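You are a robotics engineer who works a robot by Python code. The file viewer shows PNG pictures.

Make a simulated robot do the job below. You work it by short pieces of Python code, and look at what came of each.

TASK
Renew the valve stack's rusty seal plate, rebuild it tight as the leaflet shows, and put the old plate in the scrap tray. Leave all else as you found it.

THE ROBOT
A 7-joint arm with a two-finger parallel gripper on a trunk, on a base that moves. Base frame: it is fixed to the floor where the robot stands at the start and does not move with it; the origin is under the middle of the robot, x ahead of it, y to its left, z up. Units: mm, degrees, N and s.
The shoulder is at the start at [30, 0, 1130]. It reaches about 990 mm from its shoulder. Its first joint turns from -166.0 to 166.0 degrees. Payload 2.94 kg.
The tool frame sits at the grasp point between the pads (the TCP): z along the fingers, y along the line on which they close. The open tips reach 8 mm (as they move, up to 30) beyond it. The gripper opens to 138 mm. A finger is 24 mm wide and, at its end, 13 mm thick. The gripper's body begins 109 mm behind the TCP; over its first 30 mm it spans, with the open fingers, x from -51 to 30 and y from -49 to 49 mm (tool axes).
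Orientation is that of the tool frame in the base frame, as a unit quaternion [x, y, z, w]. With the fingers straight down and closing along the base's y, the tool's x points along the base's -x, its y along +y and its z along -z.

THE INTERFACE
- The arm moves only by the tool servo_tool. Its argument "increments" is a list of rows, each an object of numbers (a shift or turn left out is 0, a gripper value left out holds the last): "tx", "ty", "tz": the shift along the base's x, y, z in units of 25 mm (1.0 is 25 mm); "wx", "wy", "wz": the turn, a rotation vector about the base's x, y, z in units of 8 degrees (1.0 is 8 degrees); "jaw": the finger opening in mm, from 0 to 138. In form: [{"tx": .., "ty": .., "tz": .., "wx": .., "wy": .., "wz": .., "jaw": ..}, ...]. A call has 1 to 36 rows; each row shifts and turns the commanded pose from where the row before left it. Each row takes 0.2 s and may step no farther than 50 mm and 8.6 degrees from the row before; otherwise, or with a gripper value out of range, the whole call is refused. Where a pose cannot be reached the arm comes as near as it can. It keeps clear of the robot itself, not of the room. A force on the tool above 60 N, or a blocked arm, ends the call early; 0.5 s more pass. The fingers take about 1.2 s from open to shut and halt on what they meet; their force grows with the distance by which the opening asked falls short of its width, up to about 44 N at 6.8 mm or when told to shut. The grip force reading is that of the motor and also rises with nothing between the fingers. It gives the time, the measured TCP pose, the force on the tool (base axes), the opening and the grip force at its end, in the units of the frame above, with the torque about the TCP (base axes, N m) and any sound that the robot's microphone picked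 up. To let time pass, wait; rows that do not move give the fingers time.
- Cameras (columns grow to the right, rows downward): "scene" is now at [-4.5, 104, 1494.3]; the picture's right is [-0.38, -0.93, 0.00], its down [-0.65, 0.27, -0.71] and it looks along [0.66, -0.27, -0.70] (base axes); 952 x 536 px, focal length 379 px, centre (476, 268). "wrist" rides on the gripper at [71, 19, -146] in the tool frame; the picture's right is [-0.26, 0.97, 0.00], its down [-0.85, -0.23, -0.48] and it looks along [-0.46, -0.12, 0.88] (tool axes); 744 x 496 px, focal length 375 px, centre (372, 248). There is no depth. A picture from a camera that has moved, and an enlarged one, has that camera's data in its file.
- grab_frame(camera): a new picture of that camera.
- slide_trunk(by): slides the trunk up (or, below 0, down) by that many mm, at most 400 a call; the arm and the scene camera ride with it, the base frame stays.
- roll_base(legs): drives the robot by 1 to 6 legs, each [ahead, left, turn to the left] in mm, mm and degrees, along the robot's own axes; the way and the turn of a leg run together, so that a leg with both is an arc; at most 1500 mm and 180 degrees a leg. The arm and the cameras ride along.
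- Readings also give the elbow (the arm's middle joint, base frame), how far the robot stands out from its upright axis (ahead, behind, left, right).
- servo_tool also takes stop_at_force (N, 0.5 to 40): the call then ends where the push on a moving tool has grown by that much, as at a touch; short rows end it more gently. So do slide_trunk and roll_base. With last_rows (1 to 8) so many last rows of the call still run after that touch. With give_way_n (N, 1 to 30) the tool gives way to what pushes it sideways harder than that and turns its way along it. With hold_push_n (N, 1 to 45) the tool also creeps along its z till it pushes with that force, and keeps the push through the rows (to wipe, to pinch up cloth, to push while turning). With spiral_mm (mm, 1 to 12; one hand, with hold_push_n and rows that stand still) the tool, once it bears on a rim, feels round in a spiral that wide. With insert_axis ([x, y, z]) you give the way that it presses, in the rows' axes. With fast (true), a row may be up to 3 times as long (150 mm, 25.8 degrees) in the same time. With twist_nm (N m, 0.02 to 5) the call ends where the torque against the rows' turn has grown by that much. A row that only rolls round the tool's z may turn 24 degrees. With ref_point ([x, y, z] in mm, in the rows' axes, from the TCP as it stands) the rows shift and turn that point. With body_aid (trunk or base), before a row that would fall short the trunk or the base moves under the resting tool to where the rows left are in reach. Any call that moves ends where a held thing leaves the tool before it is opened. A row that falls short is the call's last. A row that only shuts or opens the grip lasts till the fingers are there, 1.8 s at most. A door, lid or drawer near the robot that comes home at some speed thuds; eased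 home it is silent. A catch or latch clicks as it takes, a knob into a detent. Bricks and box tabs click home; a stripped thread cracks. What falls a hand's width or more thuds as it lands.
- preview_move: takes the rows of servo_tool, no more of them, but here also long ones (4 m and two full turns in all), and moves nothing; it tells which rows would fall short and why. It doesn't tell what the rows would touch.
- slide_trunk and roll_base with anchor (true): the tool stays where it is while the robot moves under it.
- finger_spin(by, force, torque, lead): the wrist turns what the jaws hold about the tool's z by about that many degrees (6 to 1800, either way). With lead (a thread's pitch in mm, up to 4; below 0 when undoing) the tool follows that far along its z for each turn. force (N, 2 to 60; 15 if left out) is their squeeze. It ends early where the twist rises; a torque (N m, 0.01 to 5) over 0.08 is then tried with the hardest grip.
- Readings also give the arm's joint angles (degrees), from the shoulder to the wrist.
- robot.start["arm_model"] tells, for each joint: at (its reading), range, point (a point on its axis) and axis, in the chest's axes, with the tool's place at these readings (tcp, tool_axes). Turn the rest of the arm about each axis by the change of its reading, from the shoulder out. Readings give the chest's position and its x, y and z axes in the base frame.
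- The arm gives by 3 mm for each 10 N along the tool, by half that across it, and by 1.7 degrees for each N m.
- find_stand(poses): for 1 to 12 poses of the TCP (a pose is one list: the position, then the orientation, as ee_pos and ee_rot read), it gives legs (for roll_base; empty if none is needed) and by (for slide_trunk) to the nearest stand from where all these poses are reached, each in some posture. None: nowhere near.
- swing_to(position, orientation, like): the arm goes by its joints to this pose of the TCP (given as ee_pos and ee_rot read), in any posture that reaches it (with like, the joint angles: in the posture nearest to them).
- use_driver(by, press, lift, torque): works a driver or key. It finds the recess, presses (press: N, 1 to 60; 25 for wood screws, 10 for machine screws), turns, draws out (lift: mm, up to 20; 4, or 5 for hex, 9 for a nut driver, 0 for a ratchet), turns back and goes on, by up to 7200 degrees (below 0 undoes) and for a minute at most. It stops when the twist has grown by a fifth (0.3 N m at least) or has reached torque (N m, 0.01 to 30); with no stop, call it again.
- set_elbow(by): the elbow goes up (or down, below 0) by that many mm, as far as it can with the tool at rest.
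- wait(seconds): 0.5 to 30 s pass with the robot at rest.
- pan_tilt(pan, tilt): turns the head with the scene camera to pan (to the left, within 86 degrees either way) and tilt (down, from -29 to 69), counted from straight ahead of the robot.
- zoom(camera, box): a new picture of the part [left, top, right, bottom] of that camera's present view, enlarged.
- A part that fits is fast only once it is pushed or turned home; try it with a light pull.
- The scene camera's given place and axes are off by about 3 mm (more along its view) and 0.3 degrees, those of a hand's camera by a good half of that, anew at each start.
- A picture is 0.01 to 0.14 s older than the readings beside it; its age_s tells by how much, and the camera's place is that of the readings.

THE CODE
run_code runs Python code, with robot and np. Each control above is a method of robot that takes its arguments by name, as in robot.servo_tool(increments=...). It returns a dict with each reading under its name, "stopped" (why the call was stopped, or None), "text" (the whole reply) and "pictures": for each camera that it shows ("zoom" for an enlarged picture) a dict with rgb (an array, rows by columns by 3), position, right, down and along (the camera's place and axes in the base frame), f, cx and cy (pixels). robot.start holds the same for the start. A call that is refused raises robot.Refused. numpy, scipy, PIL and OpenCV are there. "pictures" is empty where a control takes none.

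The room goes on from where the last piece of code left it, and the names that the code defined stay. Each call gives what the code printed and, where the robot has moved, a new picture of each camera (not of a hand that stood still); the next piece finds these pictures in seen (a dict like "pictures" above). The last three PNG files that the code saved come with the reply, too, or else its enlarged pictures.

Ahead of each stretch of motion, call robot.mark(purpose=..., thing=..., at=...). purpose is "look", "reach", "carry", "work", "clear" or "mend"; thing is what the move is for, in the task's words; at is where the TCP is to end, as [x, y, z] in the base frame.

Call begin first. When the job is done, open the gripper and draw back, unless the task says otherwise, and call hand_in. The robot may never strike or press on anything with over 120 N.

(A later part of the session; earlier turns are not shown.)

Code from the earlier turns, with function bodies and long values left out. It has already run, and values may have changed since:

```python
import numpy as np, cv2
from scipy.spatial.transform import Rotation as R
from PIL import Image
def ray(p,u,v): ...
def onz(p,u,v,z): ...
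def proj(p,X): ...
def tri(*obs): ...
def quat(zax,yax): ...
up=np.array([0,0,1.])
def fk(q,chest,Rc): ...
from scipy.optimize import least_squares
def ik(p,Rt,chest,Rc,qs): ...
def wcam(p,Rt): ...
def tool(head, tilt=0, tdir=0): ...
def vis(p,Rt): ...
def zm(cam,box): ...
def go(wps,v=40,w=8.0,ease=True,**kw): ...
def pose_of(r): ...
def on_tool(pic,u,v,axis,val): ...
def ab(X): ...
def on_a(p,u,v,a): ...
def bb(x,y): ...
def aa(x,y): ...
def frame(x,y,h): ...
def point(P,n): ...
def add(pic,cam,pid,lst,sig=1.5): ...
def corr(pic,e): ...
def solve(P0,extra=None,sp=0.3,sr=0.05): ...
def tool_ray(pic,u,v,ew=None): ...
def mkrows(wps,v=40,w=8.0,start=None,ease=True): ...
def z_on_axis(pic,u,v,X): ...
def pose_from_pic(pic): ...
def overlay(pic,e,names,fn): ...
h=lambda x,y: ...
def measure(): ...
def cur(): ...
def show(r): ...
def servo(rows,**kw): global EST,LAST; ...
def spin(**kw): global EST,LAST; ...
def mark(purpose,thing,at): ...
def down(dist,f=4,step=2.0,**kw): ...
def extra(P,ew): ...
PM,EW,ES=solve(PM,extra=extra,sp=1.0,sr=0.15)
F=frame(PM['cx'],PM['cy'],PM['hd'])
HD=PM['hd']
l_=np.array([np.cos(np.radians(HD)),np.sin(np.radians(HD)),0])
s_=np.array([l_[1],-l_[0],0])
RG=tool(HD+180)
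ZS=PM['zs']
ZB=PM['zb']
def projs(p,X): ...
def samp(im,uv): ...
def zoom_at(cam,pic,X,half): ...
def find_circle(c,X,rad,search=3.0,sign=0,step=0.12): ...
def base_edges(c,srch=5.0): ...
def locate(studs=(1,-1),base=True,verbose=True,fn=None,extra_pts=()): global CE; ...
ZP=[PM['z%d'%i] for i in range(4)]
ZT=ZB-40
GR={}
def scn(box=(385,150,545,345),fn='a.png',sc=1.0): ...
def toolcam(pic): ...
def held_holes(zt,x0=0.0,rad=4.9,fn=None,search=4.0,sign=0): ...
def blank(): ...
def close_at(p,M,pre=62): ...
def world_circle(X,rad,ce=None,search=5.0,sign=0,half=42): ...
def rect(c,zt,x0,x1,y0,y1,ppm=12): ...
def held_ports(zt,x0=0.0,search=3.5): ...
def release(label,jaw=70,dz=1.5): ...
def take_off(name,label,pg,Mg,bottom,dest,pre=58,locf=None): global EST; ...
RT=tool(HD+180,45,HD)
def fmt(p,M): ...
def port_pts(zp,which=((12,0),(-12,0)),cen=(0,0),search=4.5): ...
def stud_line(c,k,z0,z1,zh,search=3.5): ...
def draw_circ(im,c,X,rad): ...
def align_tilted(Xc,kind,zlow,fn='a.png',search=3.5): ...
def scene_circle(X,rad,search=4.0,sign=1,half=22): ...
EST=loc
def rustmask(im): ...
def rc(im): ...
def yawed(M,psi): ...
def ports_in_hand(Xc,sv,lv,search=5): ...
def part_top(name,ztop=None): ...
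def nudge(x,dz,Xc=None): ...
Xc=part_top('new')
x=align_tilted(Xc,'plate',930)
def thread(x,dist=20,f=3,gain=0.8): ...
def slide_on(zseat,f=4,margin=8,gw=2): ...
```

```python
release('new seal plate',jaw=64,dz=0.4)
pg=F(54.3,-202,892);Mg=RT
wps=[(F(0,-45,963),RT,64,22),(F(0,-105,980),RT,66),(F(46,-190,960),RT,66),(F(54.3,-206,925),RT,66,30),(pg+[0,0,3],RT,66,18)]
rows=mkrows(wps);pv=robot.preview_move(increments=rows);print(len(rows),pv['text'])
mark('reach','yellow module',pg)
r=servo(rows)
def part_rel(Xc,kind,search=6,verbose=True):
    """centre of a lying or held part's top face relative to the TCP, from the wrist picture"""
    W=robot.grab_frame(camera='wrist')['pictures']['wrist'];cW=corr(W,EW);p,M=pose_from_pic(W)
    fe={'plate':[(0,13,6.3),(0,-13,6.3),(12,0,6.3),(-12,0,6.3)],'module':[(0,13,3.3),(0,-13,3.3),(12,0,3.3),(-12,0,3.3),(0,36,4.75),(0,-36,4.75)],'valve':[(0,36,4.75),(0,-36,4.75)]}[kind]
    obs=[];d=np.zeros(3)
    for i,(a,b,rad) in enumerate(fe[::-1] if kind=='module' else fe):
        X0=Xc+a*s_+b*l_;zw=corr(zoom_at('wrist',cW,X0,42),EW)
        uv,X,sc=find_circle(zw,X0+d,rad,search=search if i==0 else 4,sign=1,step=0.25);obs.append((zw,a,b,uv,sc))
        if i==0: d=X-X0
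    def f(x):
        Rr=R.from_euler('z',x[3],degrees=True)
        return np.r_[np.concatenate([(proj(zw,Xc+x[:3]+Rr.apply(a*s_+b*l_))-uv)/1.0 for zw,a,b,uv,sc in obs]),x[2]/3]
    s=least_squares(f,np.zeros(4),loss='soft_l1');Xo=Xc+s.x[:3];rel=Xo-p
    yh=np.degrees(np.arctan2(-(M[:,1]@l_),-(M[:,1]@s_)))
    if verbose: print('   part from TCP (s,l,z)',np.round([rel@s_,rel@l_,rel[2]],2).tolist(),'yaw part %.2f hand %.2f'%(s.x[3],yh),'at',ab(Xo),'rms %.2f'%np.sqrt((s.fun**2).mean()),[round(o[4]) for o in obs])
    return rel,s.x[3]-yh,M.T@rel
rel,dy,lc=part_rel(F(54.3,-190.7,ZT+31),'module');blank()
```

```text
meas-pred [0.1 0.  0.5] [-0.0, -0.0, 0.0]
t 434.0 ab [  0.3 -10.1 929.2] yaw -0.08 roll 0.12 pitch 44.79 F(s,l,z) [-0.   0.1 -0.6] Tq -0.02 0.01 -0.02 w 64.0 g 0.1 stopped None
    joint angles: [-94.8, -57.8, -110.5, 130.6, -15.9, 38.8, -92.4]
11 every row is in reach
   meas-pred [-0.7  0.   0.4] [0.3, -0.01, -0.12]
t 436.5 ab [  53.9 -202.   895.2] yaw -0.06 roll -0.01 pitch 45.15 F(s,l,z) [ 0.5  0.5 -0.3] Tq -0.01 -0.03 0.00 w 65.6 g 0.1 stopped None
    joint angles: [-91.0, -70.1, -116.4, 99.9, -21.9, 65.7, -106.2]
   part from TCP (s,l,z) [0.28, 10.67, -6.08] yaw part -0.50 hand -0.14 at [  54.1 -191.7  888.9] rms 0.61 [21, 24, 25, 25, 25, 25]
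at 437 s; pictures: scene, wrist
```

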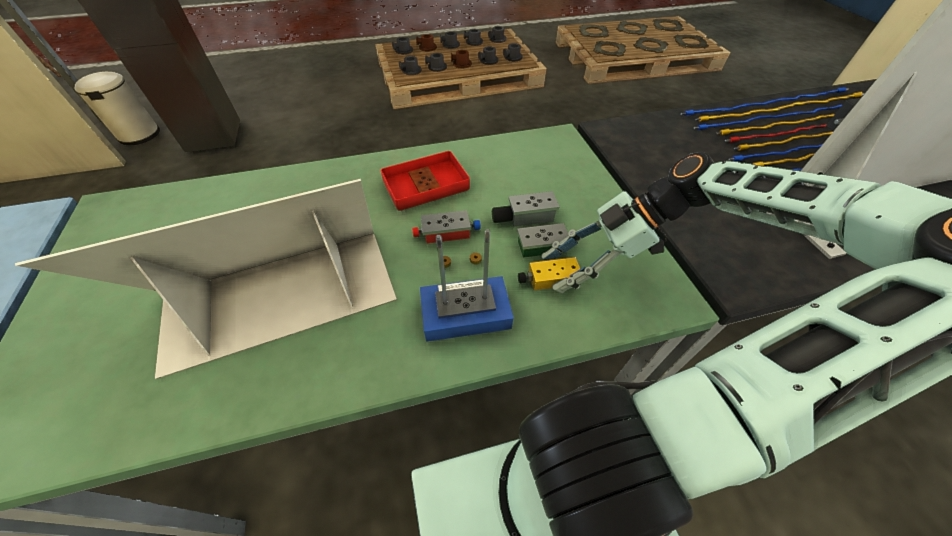

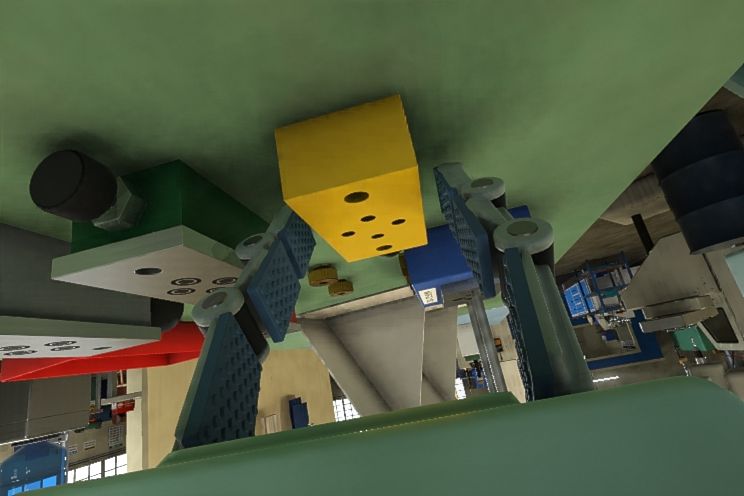

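```python
def grip_rel(rel,want,dyaw=0,pre=58):
    p,M=cur();d=rel-want
    return close_at(p+d,yawed(M,dyaw),pre)
def hand_yaw(M): return np.degrees(np.arctan2(-(M[:,1]@l_),-(M[:,1]@s_)))
r=grip_rel(rel,11.3*l_-4.7*up,dy*0.7)
assert 45<r['width']<50
rel,dy,lc=part_rel(cur()[0]+11.3*l_-4.7*up,'module',search=4)
p,M=cur();GR['yellow2']=dict(at=(p,M),loc=lc)
Mi=yawed(M,-hand_yaw(M));off=Mi@lc
ph=F(0,0,ZS+6+30)-off
mark('carry','yellow module, onto the studs and down to the new plate',F(0,0,ZP[0]+30)-off)
r=go([(p+[0,0,20],None,None,12),(F(42,-165,1136),Mi,None),(ph+[0,0,11],Mi,None,30),(ph,None,None,10)],v=36)
Xc=part_top('yellow2')
x=align_tilted(Xc,'module',930)
```

```text
meas-pred [-0.9 -0.6  0.8] [0.06, 0.08, 0.2]
t 437.6 ab [  53.8 -202.9  894.2] yaw -0.21 roll 0.03 pitch 45.18 F(s,l,z) [-0.6 -1.4 -0.1] Tq -0.03 0.07 0.03 w 48.0 g 43.1 stopped None
    joint angles: [-91.1, -70.2, -116.4, 99.6, -22.0, 65.8, -106.1]
   part from TCP (s,l,z) [-0.07, 12.5, -5.43] yaw part -0.46 hand -0.12 at [  52.9 -191.1  888.8] rms 0.34 [19, 23, 25, 25, 25, 25]
   meas-pred [-0.3  1.  -1.4] [-0.18, 0.11, -0.14]
t 441.1 ab [  -0.   -12.  1120.8] yaw -0.07 roll 0.09 pitch 45.09 F(s,l,z) [ 0.9  0.3 -8.2] Tq -0.14 -0.01 0.02 w 48.0 g 43.9 stopped None
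    joint angles: [-78.3, -41.6, -83.1, 122.3, 4.3, 61.8, -89.6]
   scene (0, 36) d -0.32 score 25 at [  -0.2   36.  1115.4]
   scene studs 0.32 -0.03 (np.float64(5.3), np.float64(-0.002), 3.85, 80) (np.float64(5.0), np.float64(-0.002), 3.85, 74)
   wrist stud 1.70 (np.float64(6.0), np.float64(0.0), 3.85, 27)
   wrist (0, -36) d -0.95 score 25 at [  -1.   -37.9 1115.4]
   wrist (0, 36) d -1.66 score 25 at [  -0.5   31.5 1115.4]
   part offset a 1.27 b -0.35 yaw -0.36 res [0.01, -0.13, 0.13, -0.22]
at 441 s; pictures: scene, wrist, a.png
```

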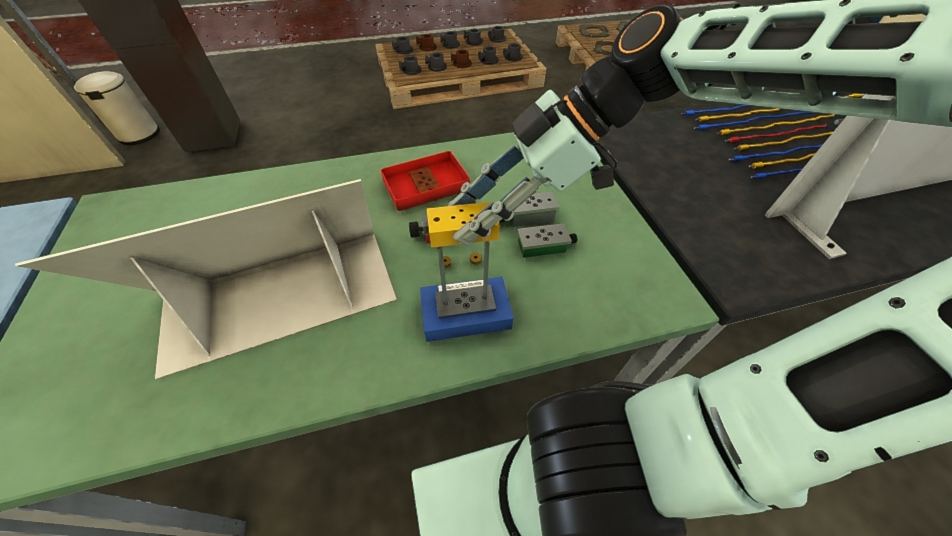

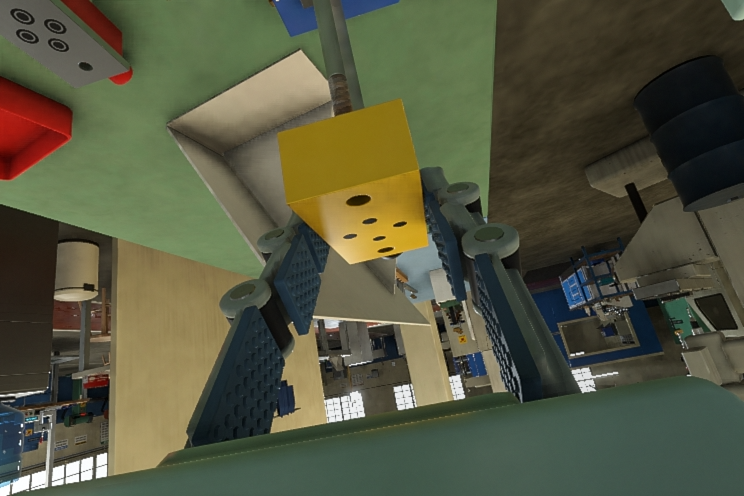

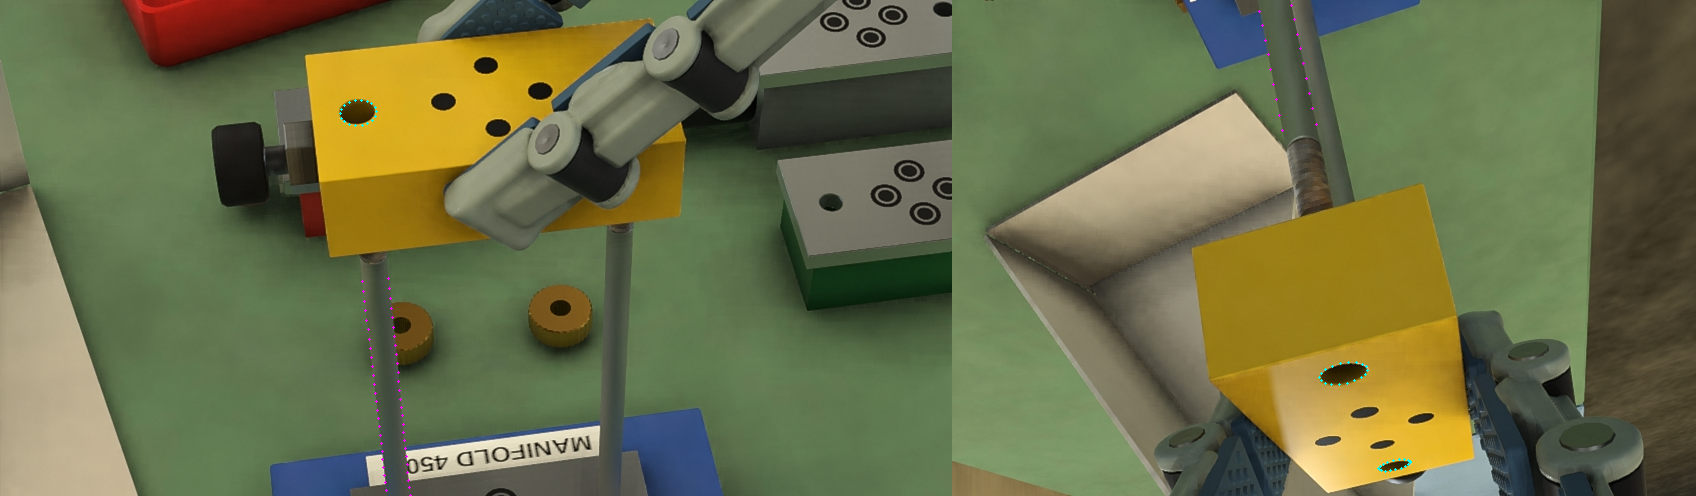

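```python
W=robot.grab_frame(camera='wrist')['pictures']['wrist']
zw=corr(zm('wrist',[270,0,420,125]),EW)
o,n,i,im=stud_line(zw,-1,1005,1057,1115);print(o,i)
o2,n,i,im2=stud_line(zw,-1,1059,1073,1115);print(o2,i)
Image.fromarray(np.hstack([im,im2])).save('a.png')
```

```text
1.7999999999999812 (np.float64(6.0), np.float64(0.0), 3.85, 27)
1.7499999999999813 (np.float64(5.8), np.float64(0.0), 3.95, 10)
at 441 s; pictures: a.png
```

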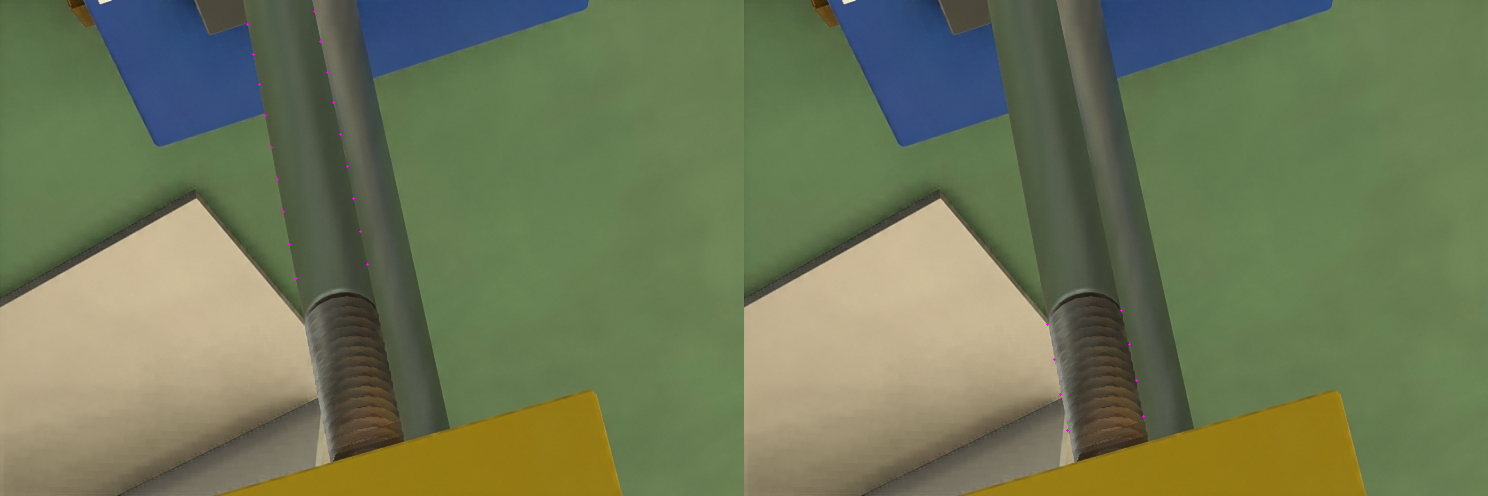

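```python
r=thread(x,dist=22,f=4)
if not r['stopped']:
    r=slide_on(ZP[0]+30+5.4+1,f=7)
z=scn((415,245,535,345),fn='b.png',sc=0.8)
```

```text
meas-pred [ 0.7 -0.1  0. ] [0.12, -0.06, 0.05]
t 443.9 ab [  -0.7  -11.8 1098.3] yaw 0.25 roll 0.06 pitch 45.15 F(s,l,z) [-0.4 -0.5 -9.2] Tq -0.12 -0.05 0.02 w 48.0 g 43.4 stopped None
    joint angles: [-79.9, -43.1, -86.2, 124.2, 2.7, 59.1, -91.1]
t 446.7 ab [  0.1 -11.9 948. ] yaw 0.33 roll 0.05 pitch 45.20 F(s,l,z) [ 0.4 -0.8 -7.7] Tq -0.12 0.01 -0.01 w 48.0 g 43.0 stopped None
    joint angles: [-93.8, -54.6, -109.3, 130.2, -10.6, 41.1, -96.1]
t 448.5 ab [ -0.5 -11.5 941.8] yaw 0.38 roll 0.01 pitch 45.23 F(s,l,z) [ 0.1 -0.3 -7.8] Tq -0.14 0.01 -0.01 w 48.0 g 43.4 stopped stopped in row 6: the force on the tool changed by as much as was asked; the commanded pose now lies on the row's line, as far along as the tool got
    joint angles: [-94.3, -55.2, -110.2, 130.2, -11.3, 40.5, -96.1]
    stopped in row 6: the force on the tool changed by as much as was asked; the commanded pose now lies on the row's line, as far along as the tool got
at 448 s; pictures: scene, wrist, b.png
```

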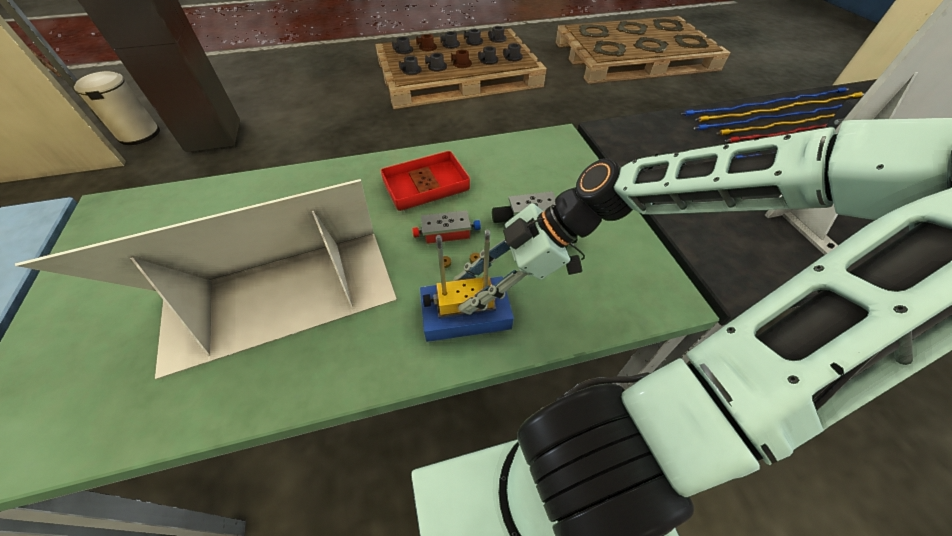

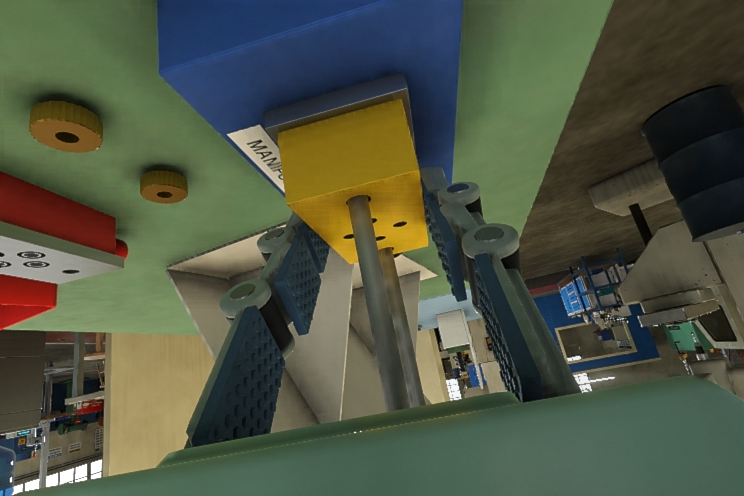

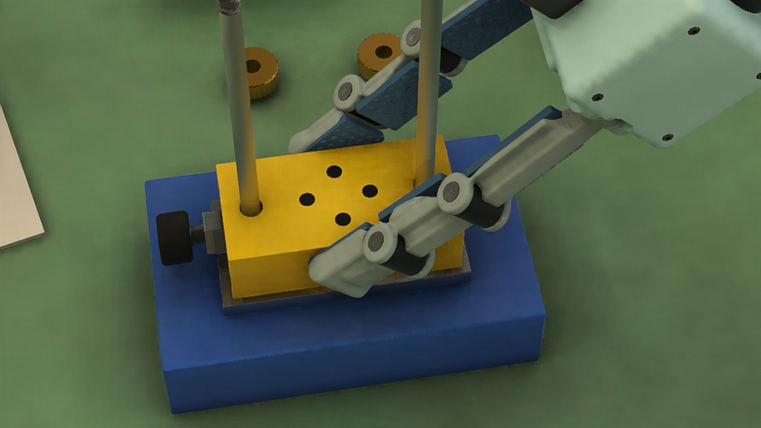

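```python
release('yellow module',jaw=64,dz=1.5)
pg=F(141.5,-201.5,904.5)
wps=[(F(0,-45,975),RT,64,22),(F(0,-105,992),RT,66),(F(128,-192,972),RT,66),(F(141.5,-205,938),RT,66,30),(pg+[0,0,2],RT,66,18)]
rows=mkrows(wps);pv=robot.preview_move(increments=rows);print(len(rows),pv['text'])
mark('reach','seal plate lying on the green module',pg)
r=servo(rows)
rel,dy,lc=part_rel(F(141.5,-189.8,ZT+39.5),'plate');blank()
```

```text
meas-pred [-0.7  0.1 -0.7] [0.04, 0.09, -0.05]
t 449.3 ab [ -0.8 -11.5 940. ] yaw 0.35 roll 0.05 pitch 45.25 F(s,l,z) [0.  0.1 0.1] Tq -0.01 -0.00 0.02 w 64.6 g 0.1 stopped None
    joint angles: [-94.5, -55.4, -110.4, 130.3, -11.4, 40.2, -96.1]
12 every row is in reach
   meas-pred [ 2.1 -1.8 -0.7] [-0.04, -0.02, 0.19]
t 452.1 ab [ 142.6 -202.4  906.2] yaw 0.09 roll -0.01 pitch 44.98 F(s,l,z) [0.  0.4 0.7] Tq 0.03 -0.01 -0.03 w 65.7 g 0.0 stopped None
    joint angles: [-104.7, -72.2, -118.2, 82.4, -18.4, 71.4, -105.7]
   part from TCP (s,l,z) [-0.94, 13.33, -9.96] yaw part -0.23 hand 0.13 at [ 142.7 -190.5  895.4] rms 0.26 [25, 25, 25, 25]
at 452 s; pictures: scene, wrist
```

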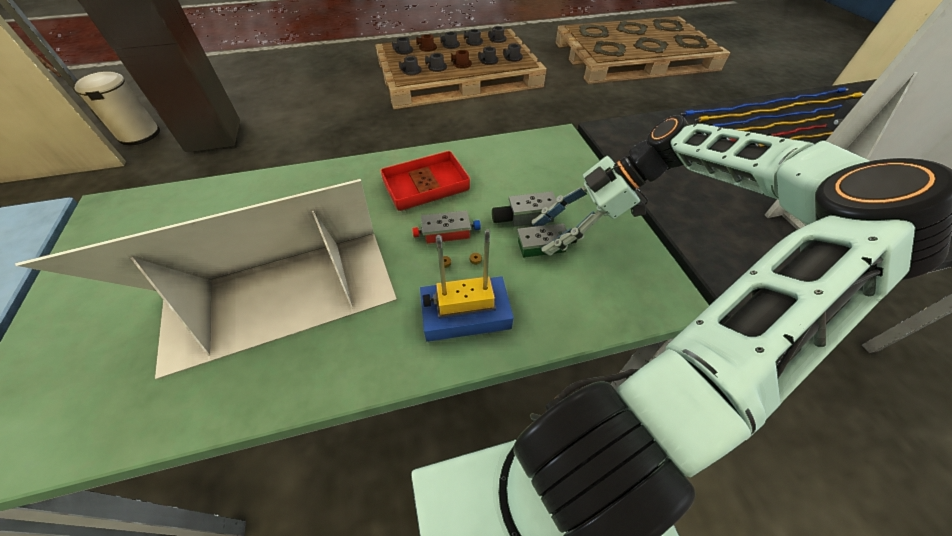

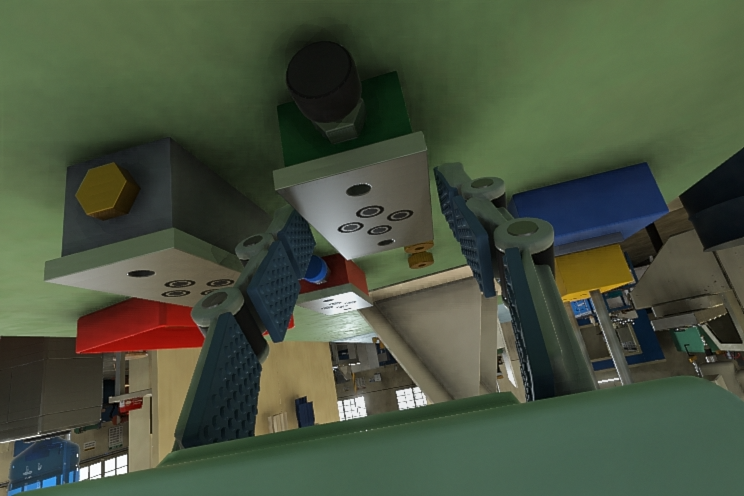

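```python
r=grip_rel(rel,12.3*l_-9*up,dy*0.5,pre=62)
assert 51<r['width']<56
rel,dy,lc=part_rel(cur()[0]+12.3*l_-9*up,'plate',search=4)
p,M=cur();GR['P1b']=dict(at=(p,M),loc=lc)
Mi=yawed(M,-hand_yaw(M));off=Mi@lc
ph=F(0,0,ZS+6+8)-off
mark('carry','seal plate, onto the studs and down to the yellow module',F(0,0,ZP[1])-off)
r=go([(p+[0,0,24],None,None,14),(F(65,-125,1130),Mi,None),(ph+[0,0,22],Mi,None,32),(ph,None,None,12)],v=36)
Xc=part_top('P1b')
x=align_tilted(Xc,'plate',960)
```

```text
meas-pred [-0.1  1.5  0.7] [0.02, -0.03, -0.33]
t 453.4 ab [ 141.6 -200.6  905.6] yaw -0.25 roll -0.03 pitch 44.99 F(s,l,z) [-0.1 -0.5  0.3] Tq 0.13 -0.01 -0.04 w 53.5 g 43.2 stopped None
    joint angles: [-104.6, -71.4, -119.1, 83.5, -17.3, 70.1, -105.9]
   part from TCP (s,l,z) [0.22, 12.15, -9.55] yaw part -0.14 hand -0.46 at [ 141.5 -187.5  896.4] rms 0.18 [25, 25, 25, 25]
   meas-pred [-1.   0.6 -0.8] [0.07, -0.21, 0.11]
t 457.0 ab [  -0.6  -11.9 1103.2] yaw 0.05 roll -0.13 pitch 45.02 F(s,l,z) [ 0.4 -0.  -3.4] Tq -0.03 -0.01 0.02 w 53.5 g 43.6 stopped None
    joint angles: [-78.7, -40.7, -86.0, 124.2, 5.3, 59.5, -93.3]
   scene (0, 13) d -2.02 score 25 at [  -2.3   11.5 1093.7]
   scene (12, 0) d -1.97 score 25 at [  10.1   -1.5 1093.7]
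   scene studs 0.36 0.11 (np.float64(4.9), np.float64(-0.002), 3.95, 60) (np.float64(4.8), np.float64(-0.002), 3.85, 54)
   wrist stud -0.05 (np.float64(8.2), np.float64(0.0), 3.85, 35)
   wrist (0, -13) d 1.05 score 25 at [  -1.2  -14.3 1093.7]
   wrist (0, 13) d 1.32 score 25 at [  -1.4   11.6 1093.7]
   wrist (12, 0) d 1.24 score 25 at [  10.6   -1.1 1093.7]
   wrist (-12, 0) d 1.11 score 25 at [ -13.1   -1.6 1093.7]
   part offset a -1.41 b -1.86 yaw 0.14 res [0.04, -0.01, 0.08, -0.09, -0.2, 0.21, 0.07]
at 457 s; pictures: scene, wrist, a.png
```

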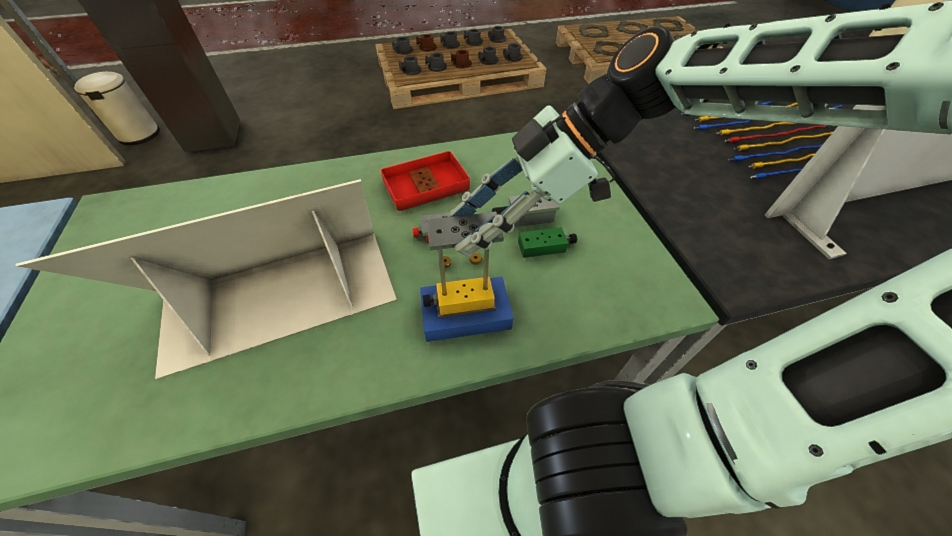

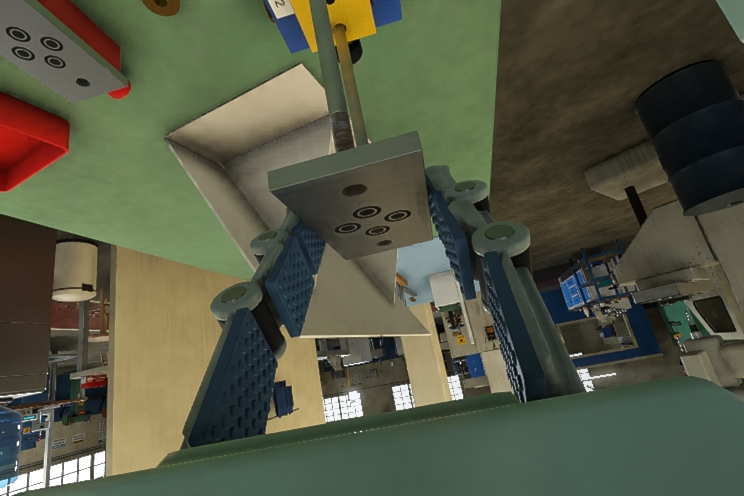

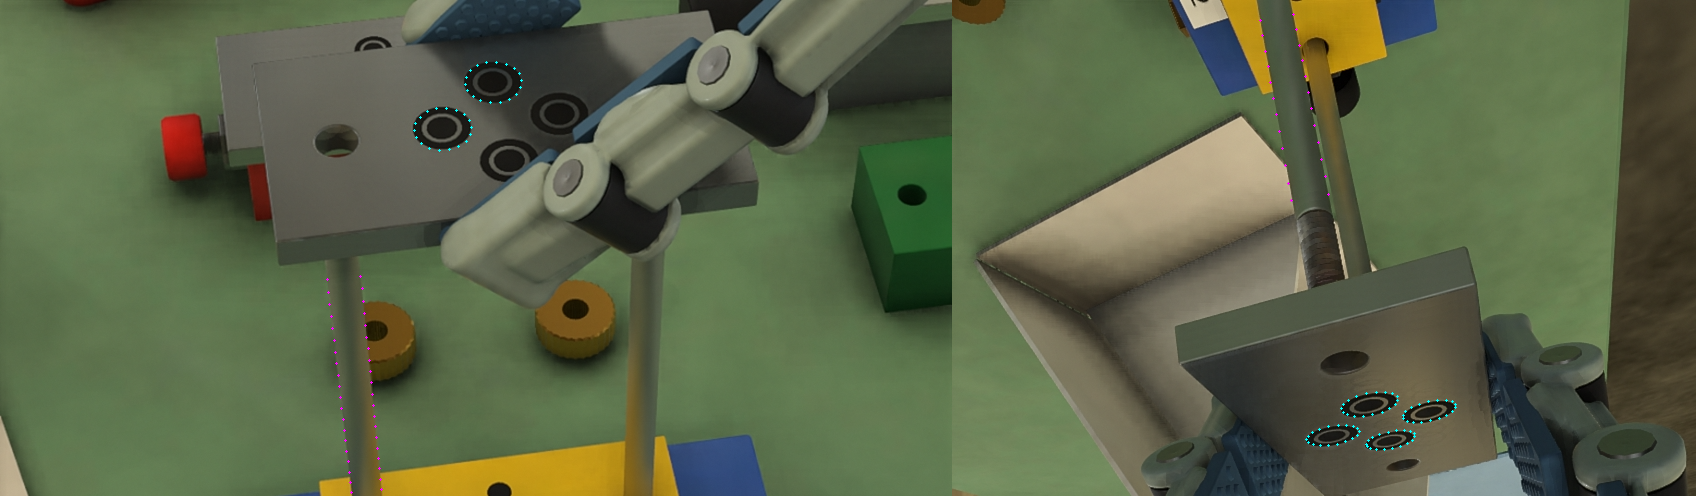

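```python
nudge([x[0]*0.8,x[1],x[2]],-2.5,Xc)
Xc=part_top('P1b');x=align_tilted(Xc,'plate',960)
assert np.hypot(x[0],x[1])<1.5
r=thread(x,dist=20,f=3)
if not r['stopped']:
    r=slide_on(ZP[1]+9.5+1,f=4)
z=scn((415,235,535,335),fn='a.png',sc=0.7)
```

```text
meas-pred [-1.3 -1.3  0.3] [-0.05, -0.1, 0.11]
t 457.6 ab [  -0.1  -10.7 1100.9] yaw -0.03 roll -0.19 pitch 45.00 F(s,l,z) [ 0.4  0.4 -3.9] Tq -0.05 -0.03 0.02 w 53.5 g 42.9 stopped None
    joint angles: [-79.4, -40.7, -86.4, 124.3, 5.2, 59.0, -93.2]
   scene (0, 13) d -0.07 score 25 at [  -1.2   13.4 1091.3]
   scene (12, 0) d 0.14 score 25 at [  11.1    0.5 1091.3]
   scene studs 0.50 0.06 (np.float64(5.0), np.float64(0.0), 3.95, 60) (np.float64(4.7), np.float64(-0.002), 3.85, 54)
   wrist stud 0.85 (np.float64(8.1), np.float64(0.0), 3.85, 35)
   wrist (0, -13) d 0.28 score 25 at [  -1.1  -12.7 1091.3]
   wrist (0, 13) d 0.60 score 25 at [  -1.4   13.4 1091.3]
   wrist (12, 0) d 0.38 score 25 at [  10.8    0.5 1091.3]
   wrist (-12, 0) d 0.33 score 25 at [ -13.2   -0.  1091.3]
   part offset a -0.39 b 0.06 yaw 0.11 res [0.1, -0.1, 0.09, -0.18, 0.02, 0.06, 0.11]
t 459.7 ab [   0.2  -10.7 1089.1] yaw -0.23 roll -0.20 pitch 44.94 F(s,l,z) [ 0.4 -0.8 -3.2] Tq -0.09 0.01 0.01 w 53.5 g 43.1 stopped stopped in row 8: the force on the tool changed by as much as was asked; the commanded pose now lies on the row's line, as far along as the tool got
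    joint angles: [-80.4, -41.1, -88.0, 125.1, 4.6, 57.5, -93.5]
    stopped in row 8: the force on the tool changed by as much as was asked; the commanded pose now lies on the row's line, as far along as the tool got
at 460 s; pictures: scene, wrist, a.png
```

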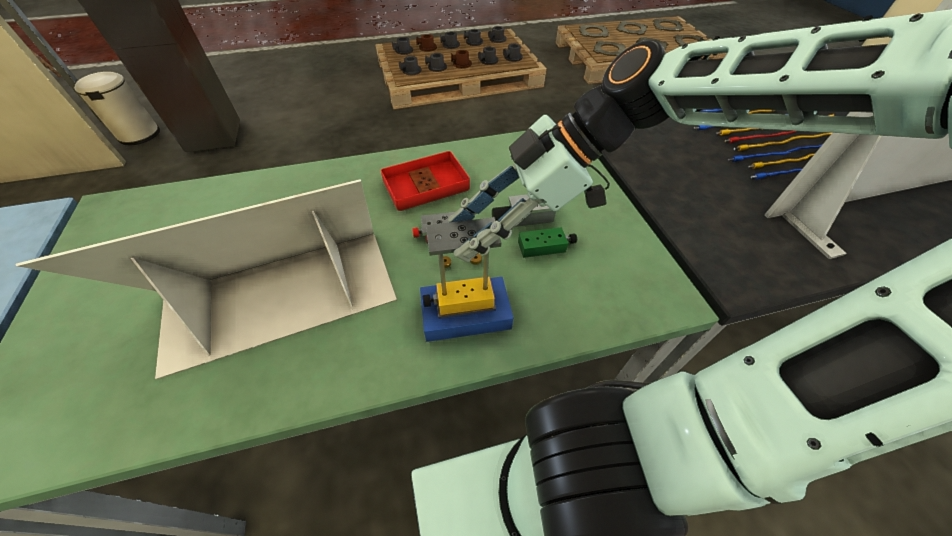

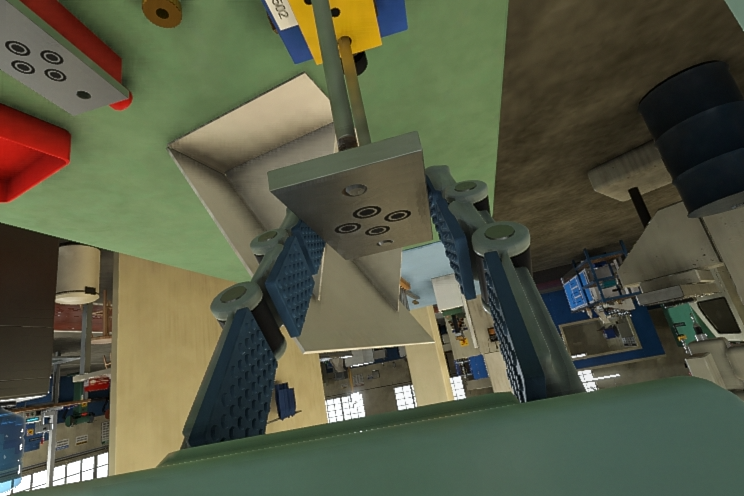

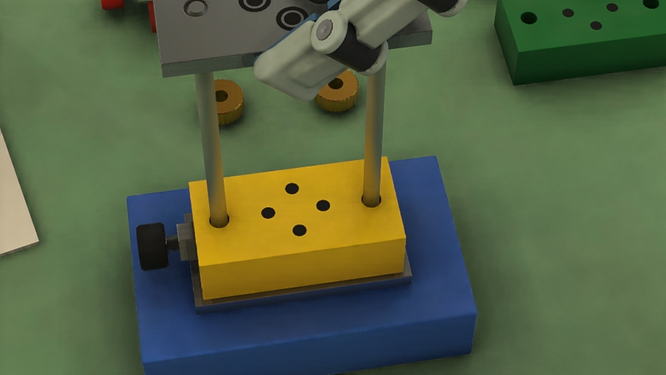

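```python
a=zm('wrist',[310,165,430,265]);b=zm('scene',[415,210,495,260])
Image.fromarray(np.hstack([a['rgb'][:496],b['rgb'][:496]])).resize((1272,372),Image.LANCZOS).save('a.png')
```

```text
at 460 s; pictures: a.png
```

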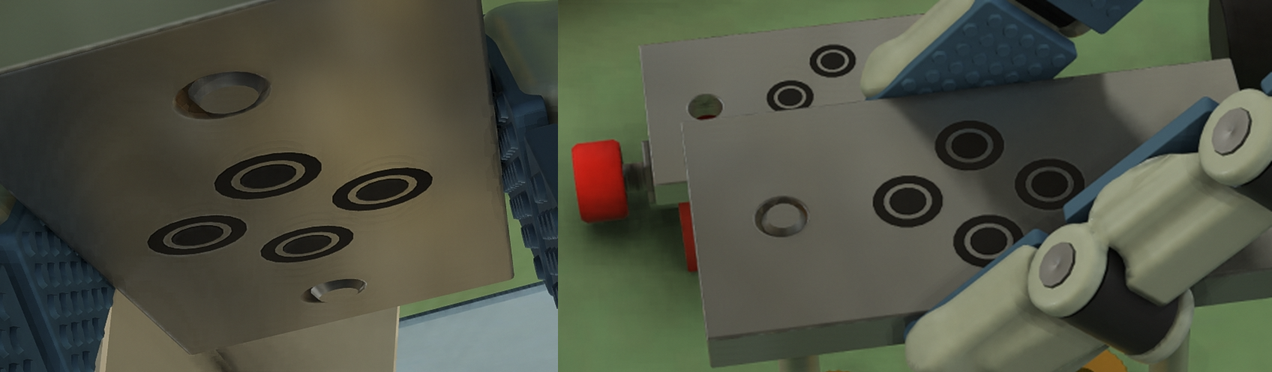

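```python
r=slide_on(ZP[1]+9.5+1,f=4)
z=scn((415,235,535,335),fn='a.png',sc=0.7)
```

```text
t 462.4 ab [ -0.3 -10.7 962.8] yaw -0.27 roll -0.19 pitch 44.91 F(s,l,z) [-1.4 -0.  -3.1] Tq -0.05 0.01 -0.03 w 53.5 g 43.3 stopped None
    joint angles: [-93.1, -51.4, -108.0, 130.6, -6.7, 41.4, -97.5]
t 463.3 ab [  0.5 -10.2 961.5] yaw -0.31 roll -0.02 pitch 44.91 F(s,l,z) [-3.9  0.5 -3.5] Tq -0.01 0.04 -0.09 w 53.5 g 43.1 stopped stopped in row 2: the force on the tool changed by as much as was asked; the commanded pose now lies on the row's line, as far along as the tool got
    joint angles: [-93.3, -51.5, -108.2, 130.5, -6.8, 41.4, -97.4]
    stopped in row 2: the force on the tool changed by as much as was asked; the commanded pose now lies on the row's line, as far along as the tool got
at 463 s; pictures: scene, wrist, a.png
```

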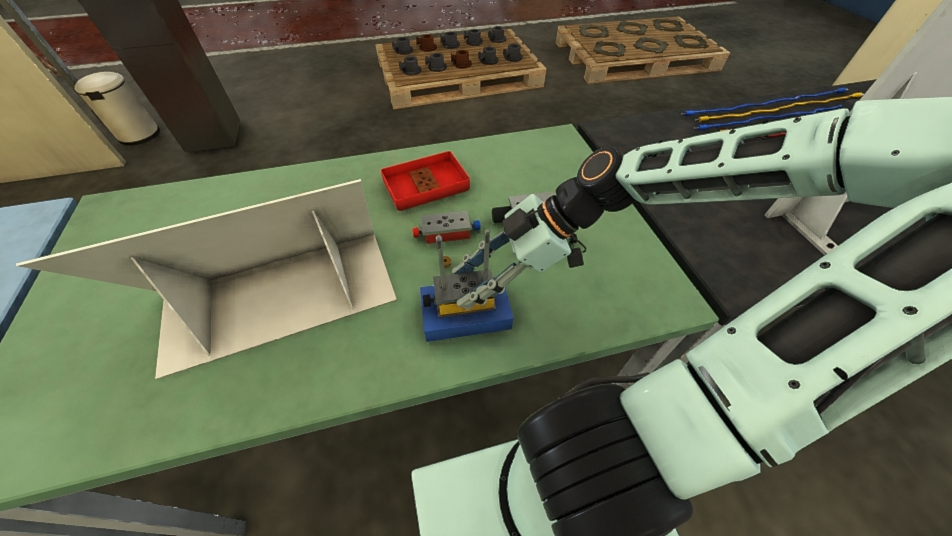

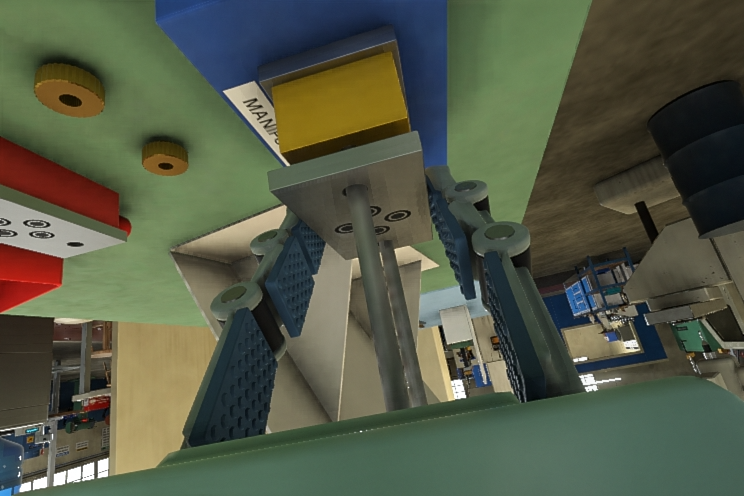

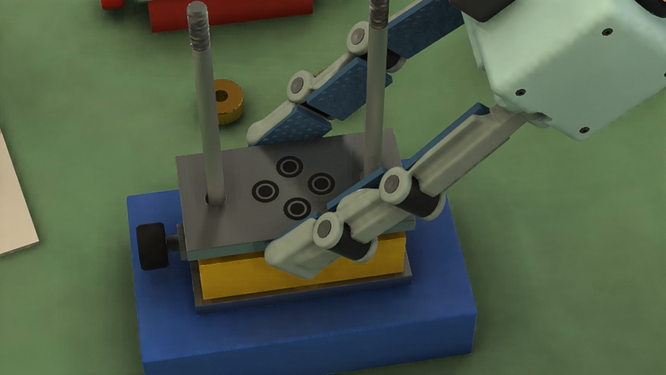

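```python
d=-0.9*s_
r=servo([dict(tx=float(d[0]/25),ty=float(d[1]/25),tz=-1/25,wz=0.02)]+[dict(tz=-2/25)]*7,stop_at_force=7)
z=scn((415,235,535,335),fn='a.png',sc=0.7)
```

```text
t 465.3 ab [ -0.  -10.8 953.4] yaw -0.25 roll -0.13 pitch 45.02 F(s,l,z) [-0.2 -0.8 -2.9] Tq 0.00 0.01 0.00 w 53.5 g 43.0 stopped stopped in row 7: the force on the tool changed by as much as was asked; the commanded pose now lies on the row's line, as far along as the tool got
    joint angles: [-93.9, -52.4, -109.3, 130.6, -7.7, 40.5, -97.5]
    stopped in row 7: the force on the tool changed by as much as was asked; the commanded pose now lies on the row's line, as far along as the tool got
at 465 s; pictures: scene, wrist, a.png
```

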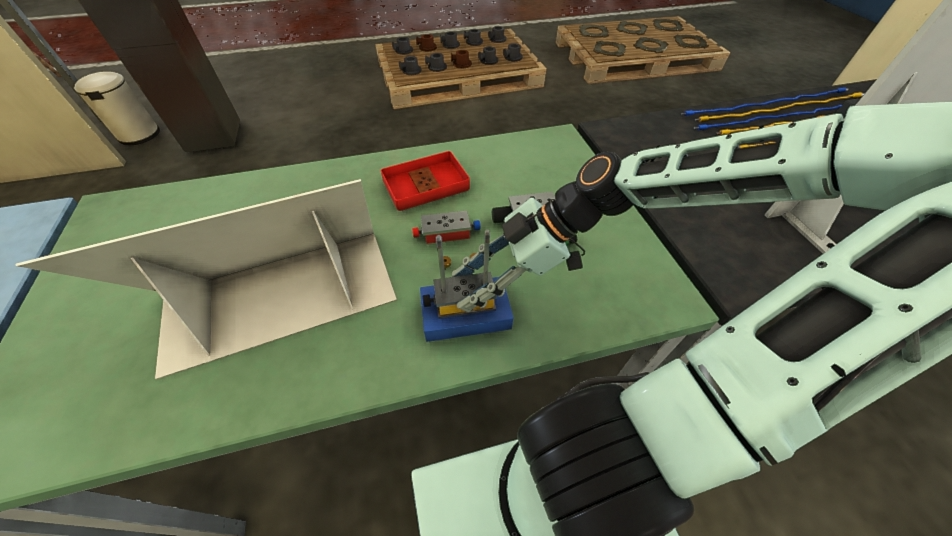

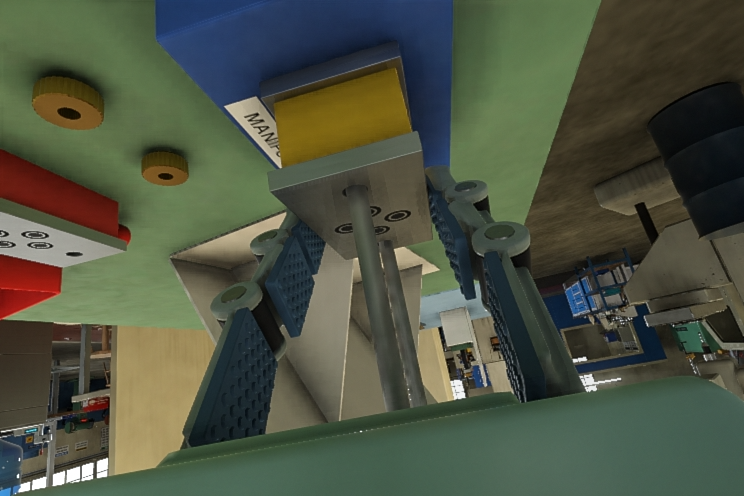

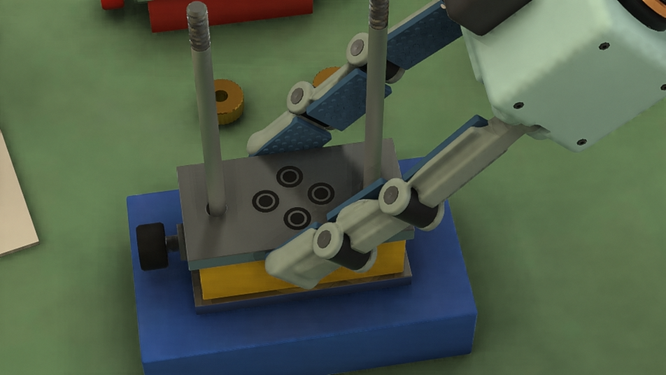

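```python
release('seal plate',jaw=66,dz=0.7)
pg=F(141.3,-190.5,900)
wps=[(F(0,-45,986),RT,66,22),(F(0,-108,1002),RT,66),(F(125,-182,985),tool(HD+180,14,HD),66),(F(141.3,-190.5,940),RG,66,30),(pg+[0,0,1],RG,66,18)]
rows=mkrows(wps);pv=robot.preview_move(increments=rows);print(len(rows),pv['text'])
mark('reach','green module',pg)
r=servo(rows)
rel,dy,lc=part_rel(F(141.3,-190.5,ZT+31.5),'module');blank()
```

```text
meas-pred [-0.4 -0.2  0.7] [0.02, -0.05, -0.03]
t 466.1 ab [ -0.2 -10.9 953.1] yaw -0.27 roll -0.15 pitch 45.04 F(s,l,z) [-0.7 -1.  -0.1] Tq 0.01 -0.00 0.00 w 65.8 g 0.0 stopped None
    joint angles: [-93.8, -52.5, -109.4, 130.7, -7.8, 40.5, -97.6]
13 every row is in reach
   meas-pred [0.2 0.2 0.2] [0.0, 0.37, 0.19]
t 469.1 ab [ 141.4 -190.4  901.1] yaw 0.09 roll 0.18 pitch -0.00 F(s,l,z) [ 0.5 -0.1 -0.4] Tq -0.00 -0.01 0.00 w 65.8 g 0.1 stopped None
    joint angles: [-121.7, -47.3, -127.6, 103.6, -46.2, 53.8, -69.8]
   part from TCP (s,l,z) [-0.15, 0.09, -13.17] yaw part 0.08 hand 0.19 at [ 141.1 -190.8  888. ] rms 0.54 [15, 20, 25, 25, 25, 25]
at 469 s; pictures: scene, wrist
```

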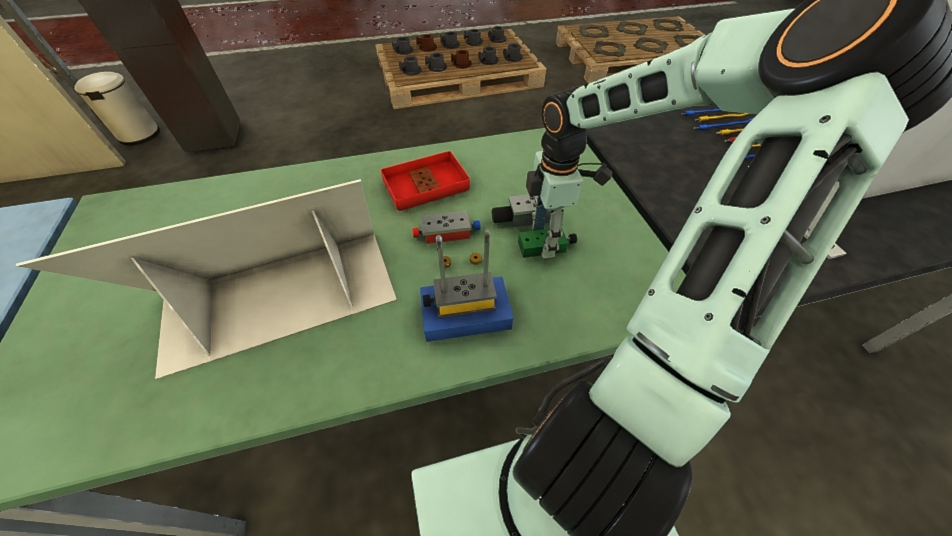

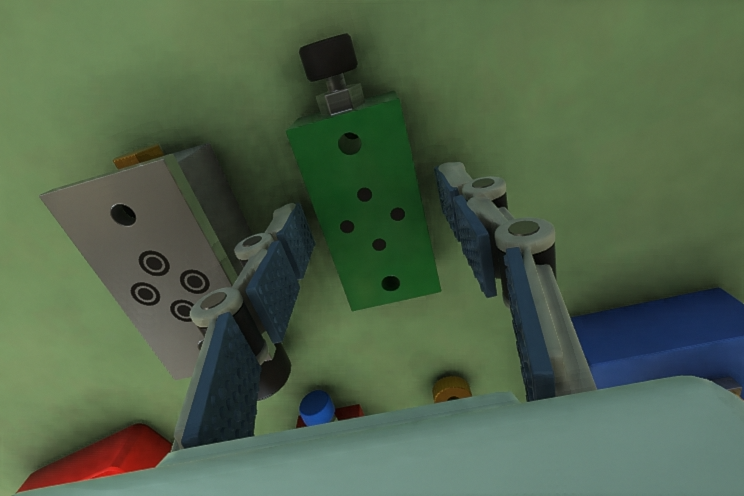

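```python
def align_up(name,thick,kind,zlow,fn='a.png'):
    global EST
    g=GR[name];loc=locate(studs=(),verbose=False);EST=loc;p,M=loc
    Xt=p+M@g['loc'];nrm=M@g['at'][1].T@up;Xb=Xt-thick*nrm
    yaw=hand_yaw(M)+g.get('dy',0)
    print('   wrist: bottom',np.round(ab(Xb),2).tolist(),'yaw %.2f'%yaw,'lean %.2f %.2f'%(np.degrees(nrm@s_),np.degrees(nrm@l_)))
    S=robot.grab_frame(camera='scene')['pictures']['scene'];cS=corr(S,ES)
    uv=projs(cS,[F(0,55,Xt[2]+15),F(0,55,zlow),F(0,-55,zlow),F(0,-55,Xt[2]+15)])
    zs_=corr(zm('scene',[*(uv.min(0)-6),*(uv.max(0)+6)]),ES);ds=[];im=None
    oL,nL,iL,im=stud_line(zs_,1,zlow,1050,Xt[2]);oR,nR,iR,_=stud_line(zs_,-1,zlow,1050,Xt[2])
    for k,o,n in ((1,oL,nL),(-1,oR,nR)):
        uv_,X,sc=find_circle(zs_,Xt+36*k*l_,4.75,search=3.0,sign=1 if kind!='plate' else 0);draw_circ(im,zs_,X,4.75)
        d=(X-F(0,36*k,Xt[2]))@n-o;pred=(Xt-F(0,0,Xt[2]))@n;ds.append(d-pred)
        print('   scene hole',k,'d %.2f (wrist says %.2f) score %.0f'%(d,pred,sc),'at',ab(X))
    Image.fromarray(im).resize((im.shape[1]*3//4,im.shape[0]*3//4),Image.LANCZOS).save(fn)
    x=np.array([*ab(Xb)[:2],yaw]);x[1]+=0.4*float(np.clip(np.mean(ds),-1,1))
    print('   offset',np.round(x,2).tolist());return x,Xt
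def pick_up(name,kind,rel,dy,want,pre,wr):
    r=grip_rel(rel,want,dy*0.5,pre=pre)
    assert wr[0]<r['width']<wr[1]
    rel,dy,lc=part_rel(cur()[0]+want,kind,search=4)
    p,M=cur();GR[name]=dict(at=(p,M),loc=lc,dy=float(np.clip(dy,-.3,.3))*0.5)
    Mi=yawed(M,-hand_yaw(M));return p,Mi,Mi@lc
p,Mi,off=pick_up('green2','module',rel,dy,-12.3*up,58,(45,50))
ph=F(0,0,ZS+6+30+1)-off
mark('carry','green module, onto the studs and down',F(0,0,ZP[1]+30)-off)
r=go([(p+[0,0,24],None,None,14),(F(80,-115,1140),Mi,None),(ph+[0,0,10],Mi,None,32),(ph,None,None,10)],v=36)
x,Xt=align_up('green2',30,'module',965)
```

```text
meas-pred [-1.  -0.6  0.2] [0.05, 0.05, 0.14]
t 470.2 ab [ 140.7 -190.6  900.3] yaw 0.11 roll 0.21 pitch 0.03 F(s,l,z) [0.2 0.5 0.6] Tq -0.24 -0.18 -0.08 w 47.9 g 43.4 stopped None
    joint angles: [-121.7, -47.4, -127.7, 103.6, -46.3, 53.7, -69.7]
   part from TCP (s,l,z) [-0.03, 0.28, -12.36] yaw part 0.08 hand 0.18 at [ 140.1 -190.8  887.9] rms 0.52 [14, 20, 25, 25, 25, 25]
   meas-pred [ 1.2 -0.9 -1.7] [-0.04, 0.05, -0.14]
t 473.7 ab [   0.6   -0.7 1128.6] yaw -0.07 roll 0.23 pitch 0.01 F(s,l,z) [-1.   0.7 -9.4] Tq 0.03 -0.02 0.00 w 47.9 g 42.7 stopped None
    joint angles: [-77.6, -13.6, -63.2, 116.5, -12.7, 70.5, -64.8]
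   wrist: bottom [0.74, -0.26, 1084.24] yaw -0.27 lean 0.08 0.00
   scene hole 1 d -0.60 (wrist says -0.24) score 25 at [   2.1   35.7 1114.2]
   scene hole -1 d -0.45 (wrist says -0.09) score 25 at [   1.5  -36.8 1114.2]
   offset [0.74, -0.41, -0.27]
at 474 s; pictures: scene, wrist, a.png
```

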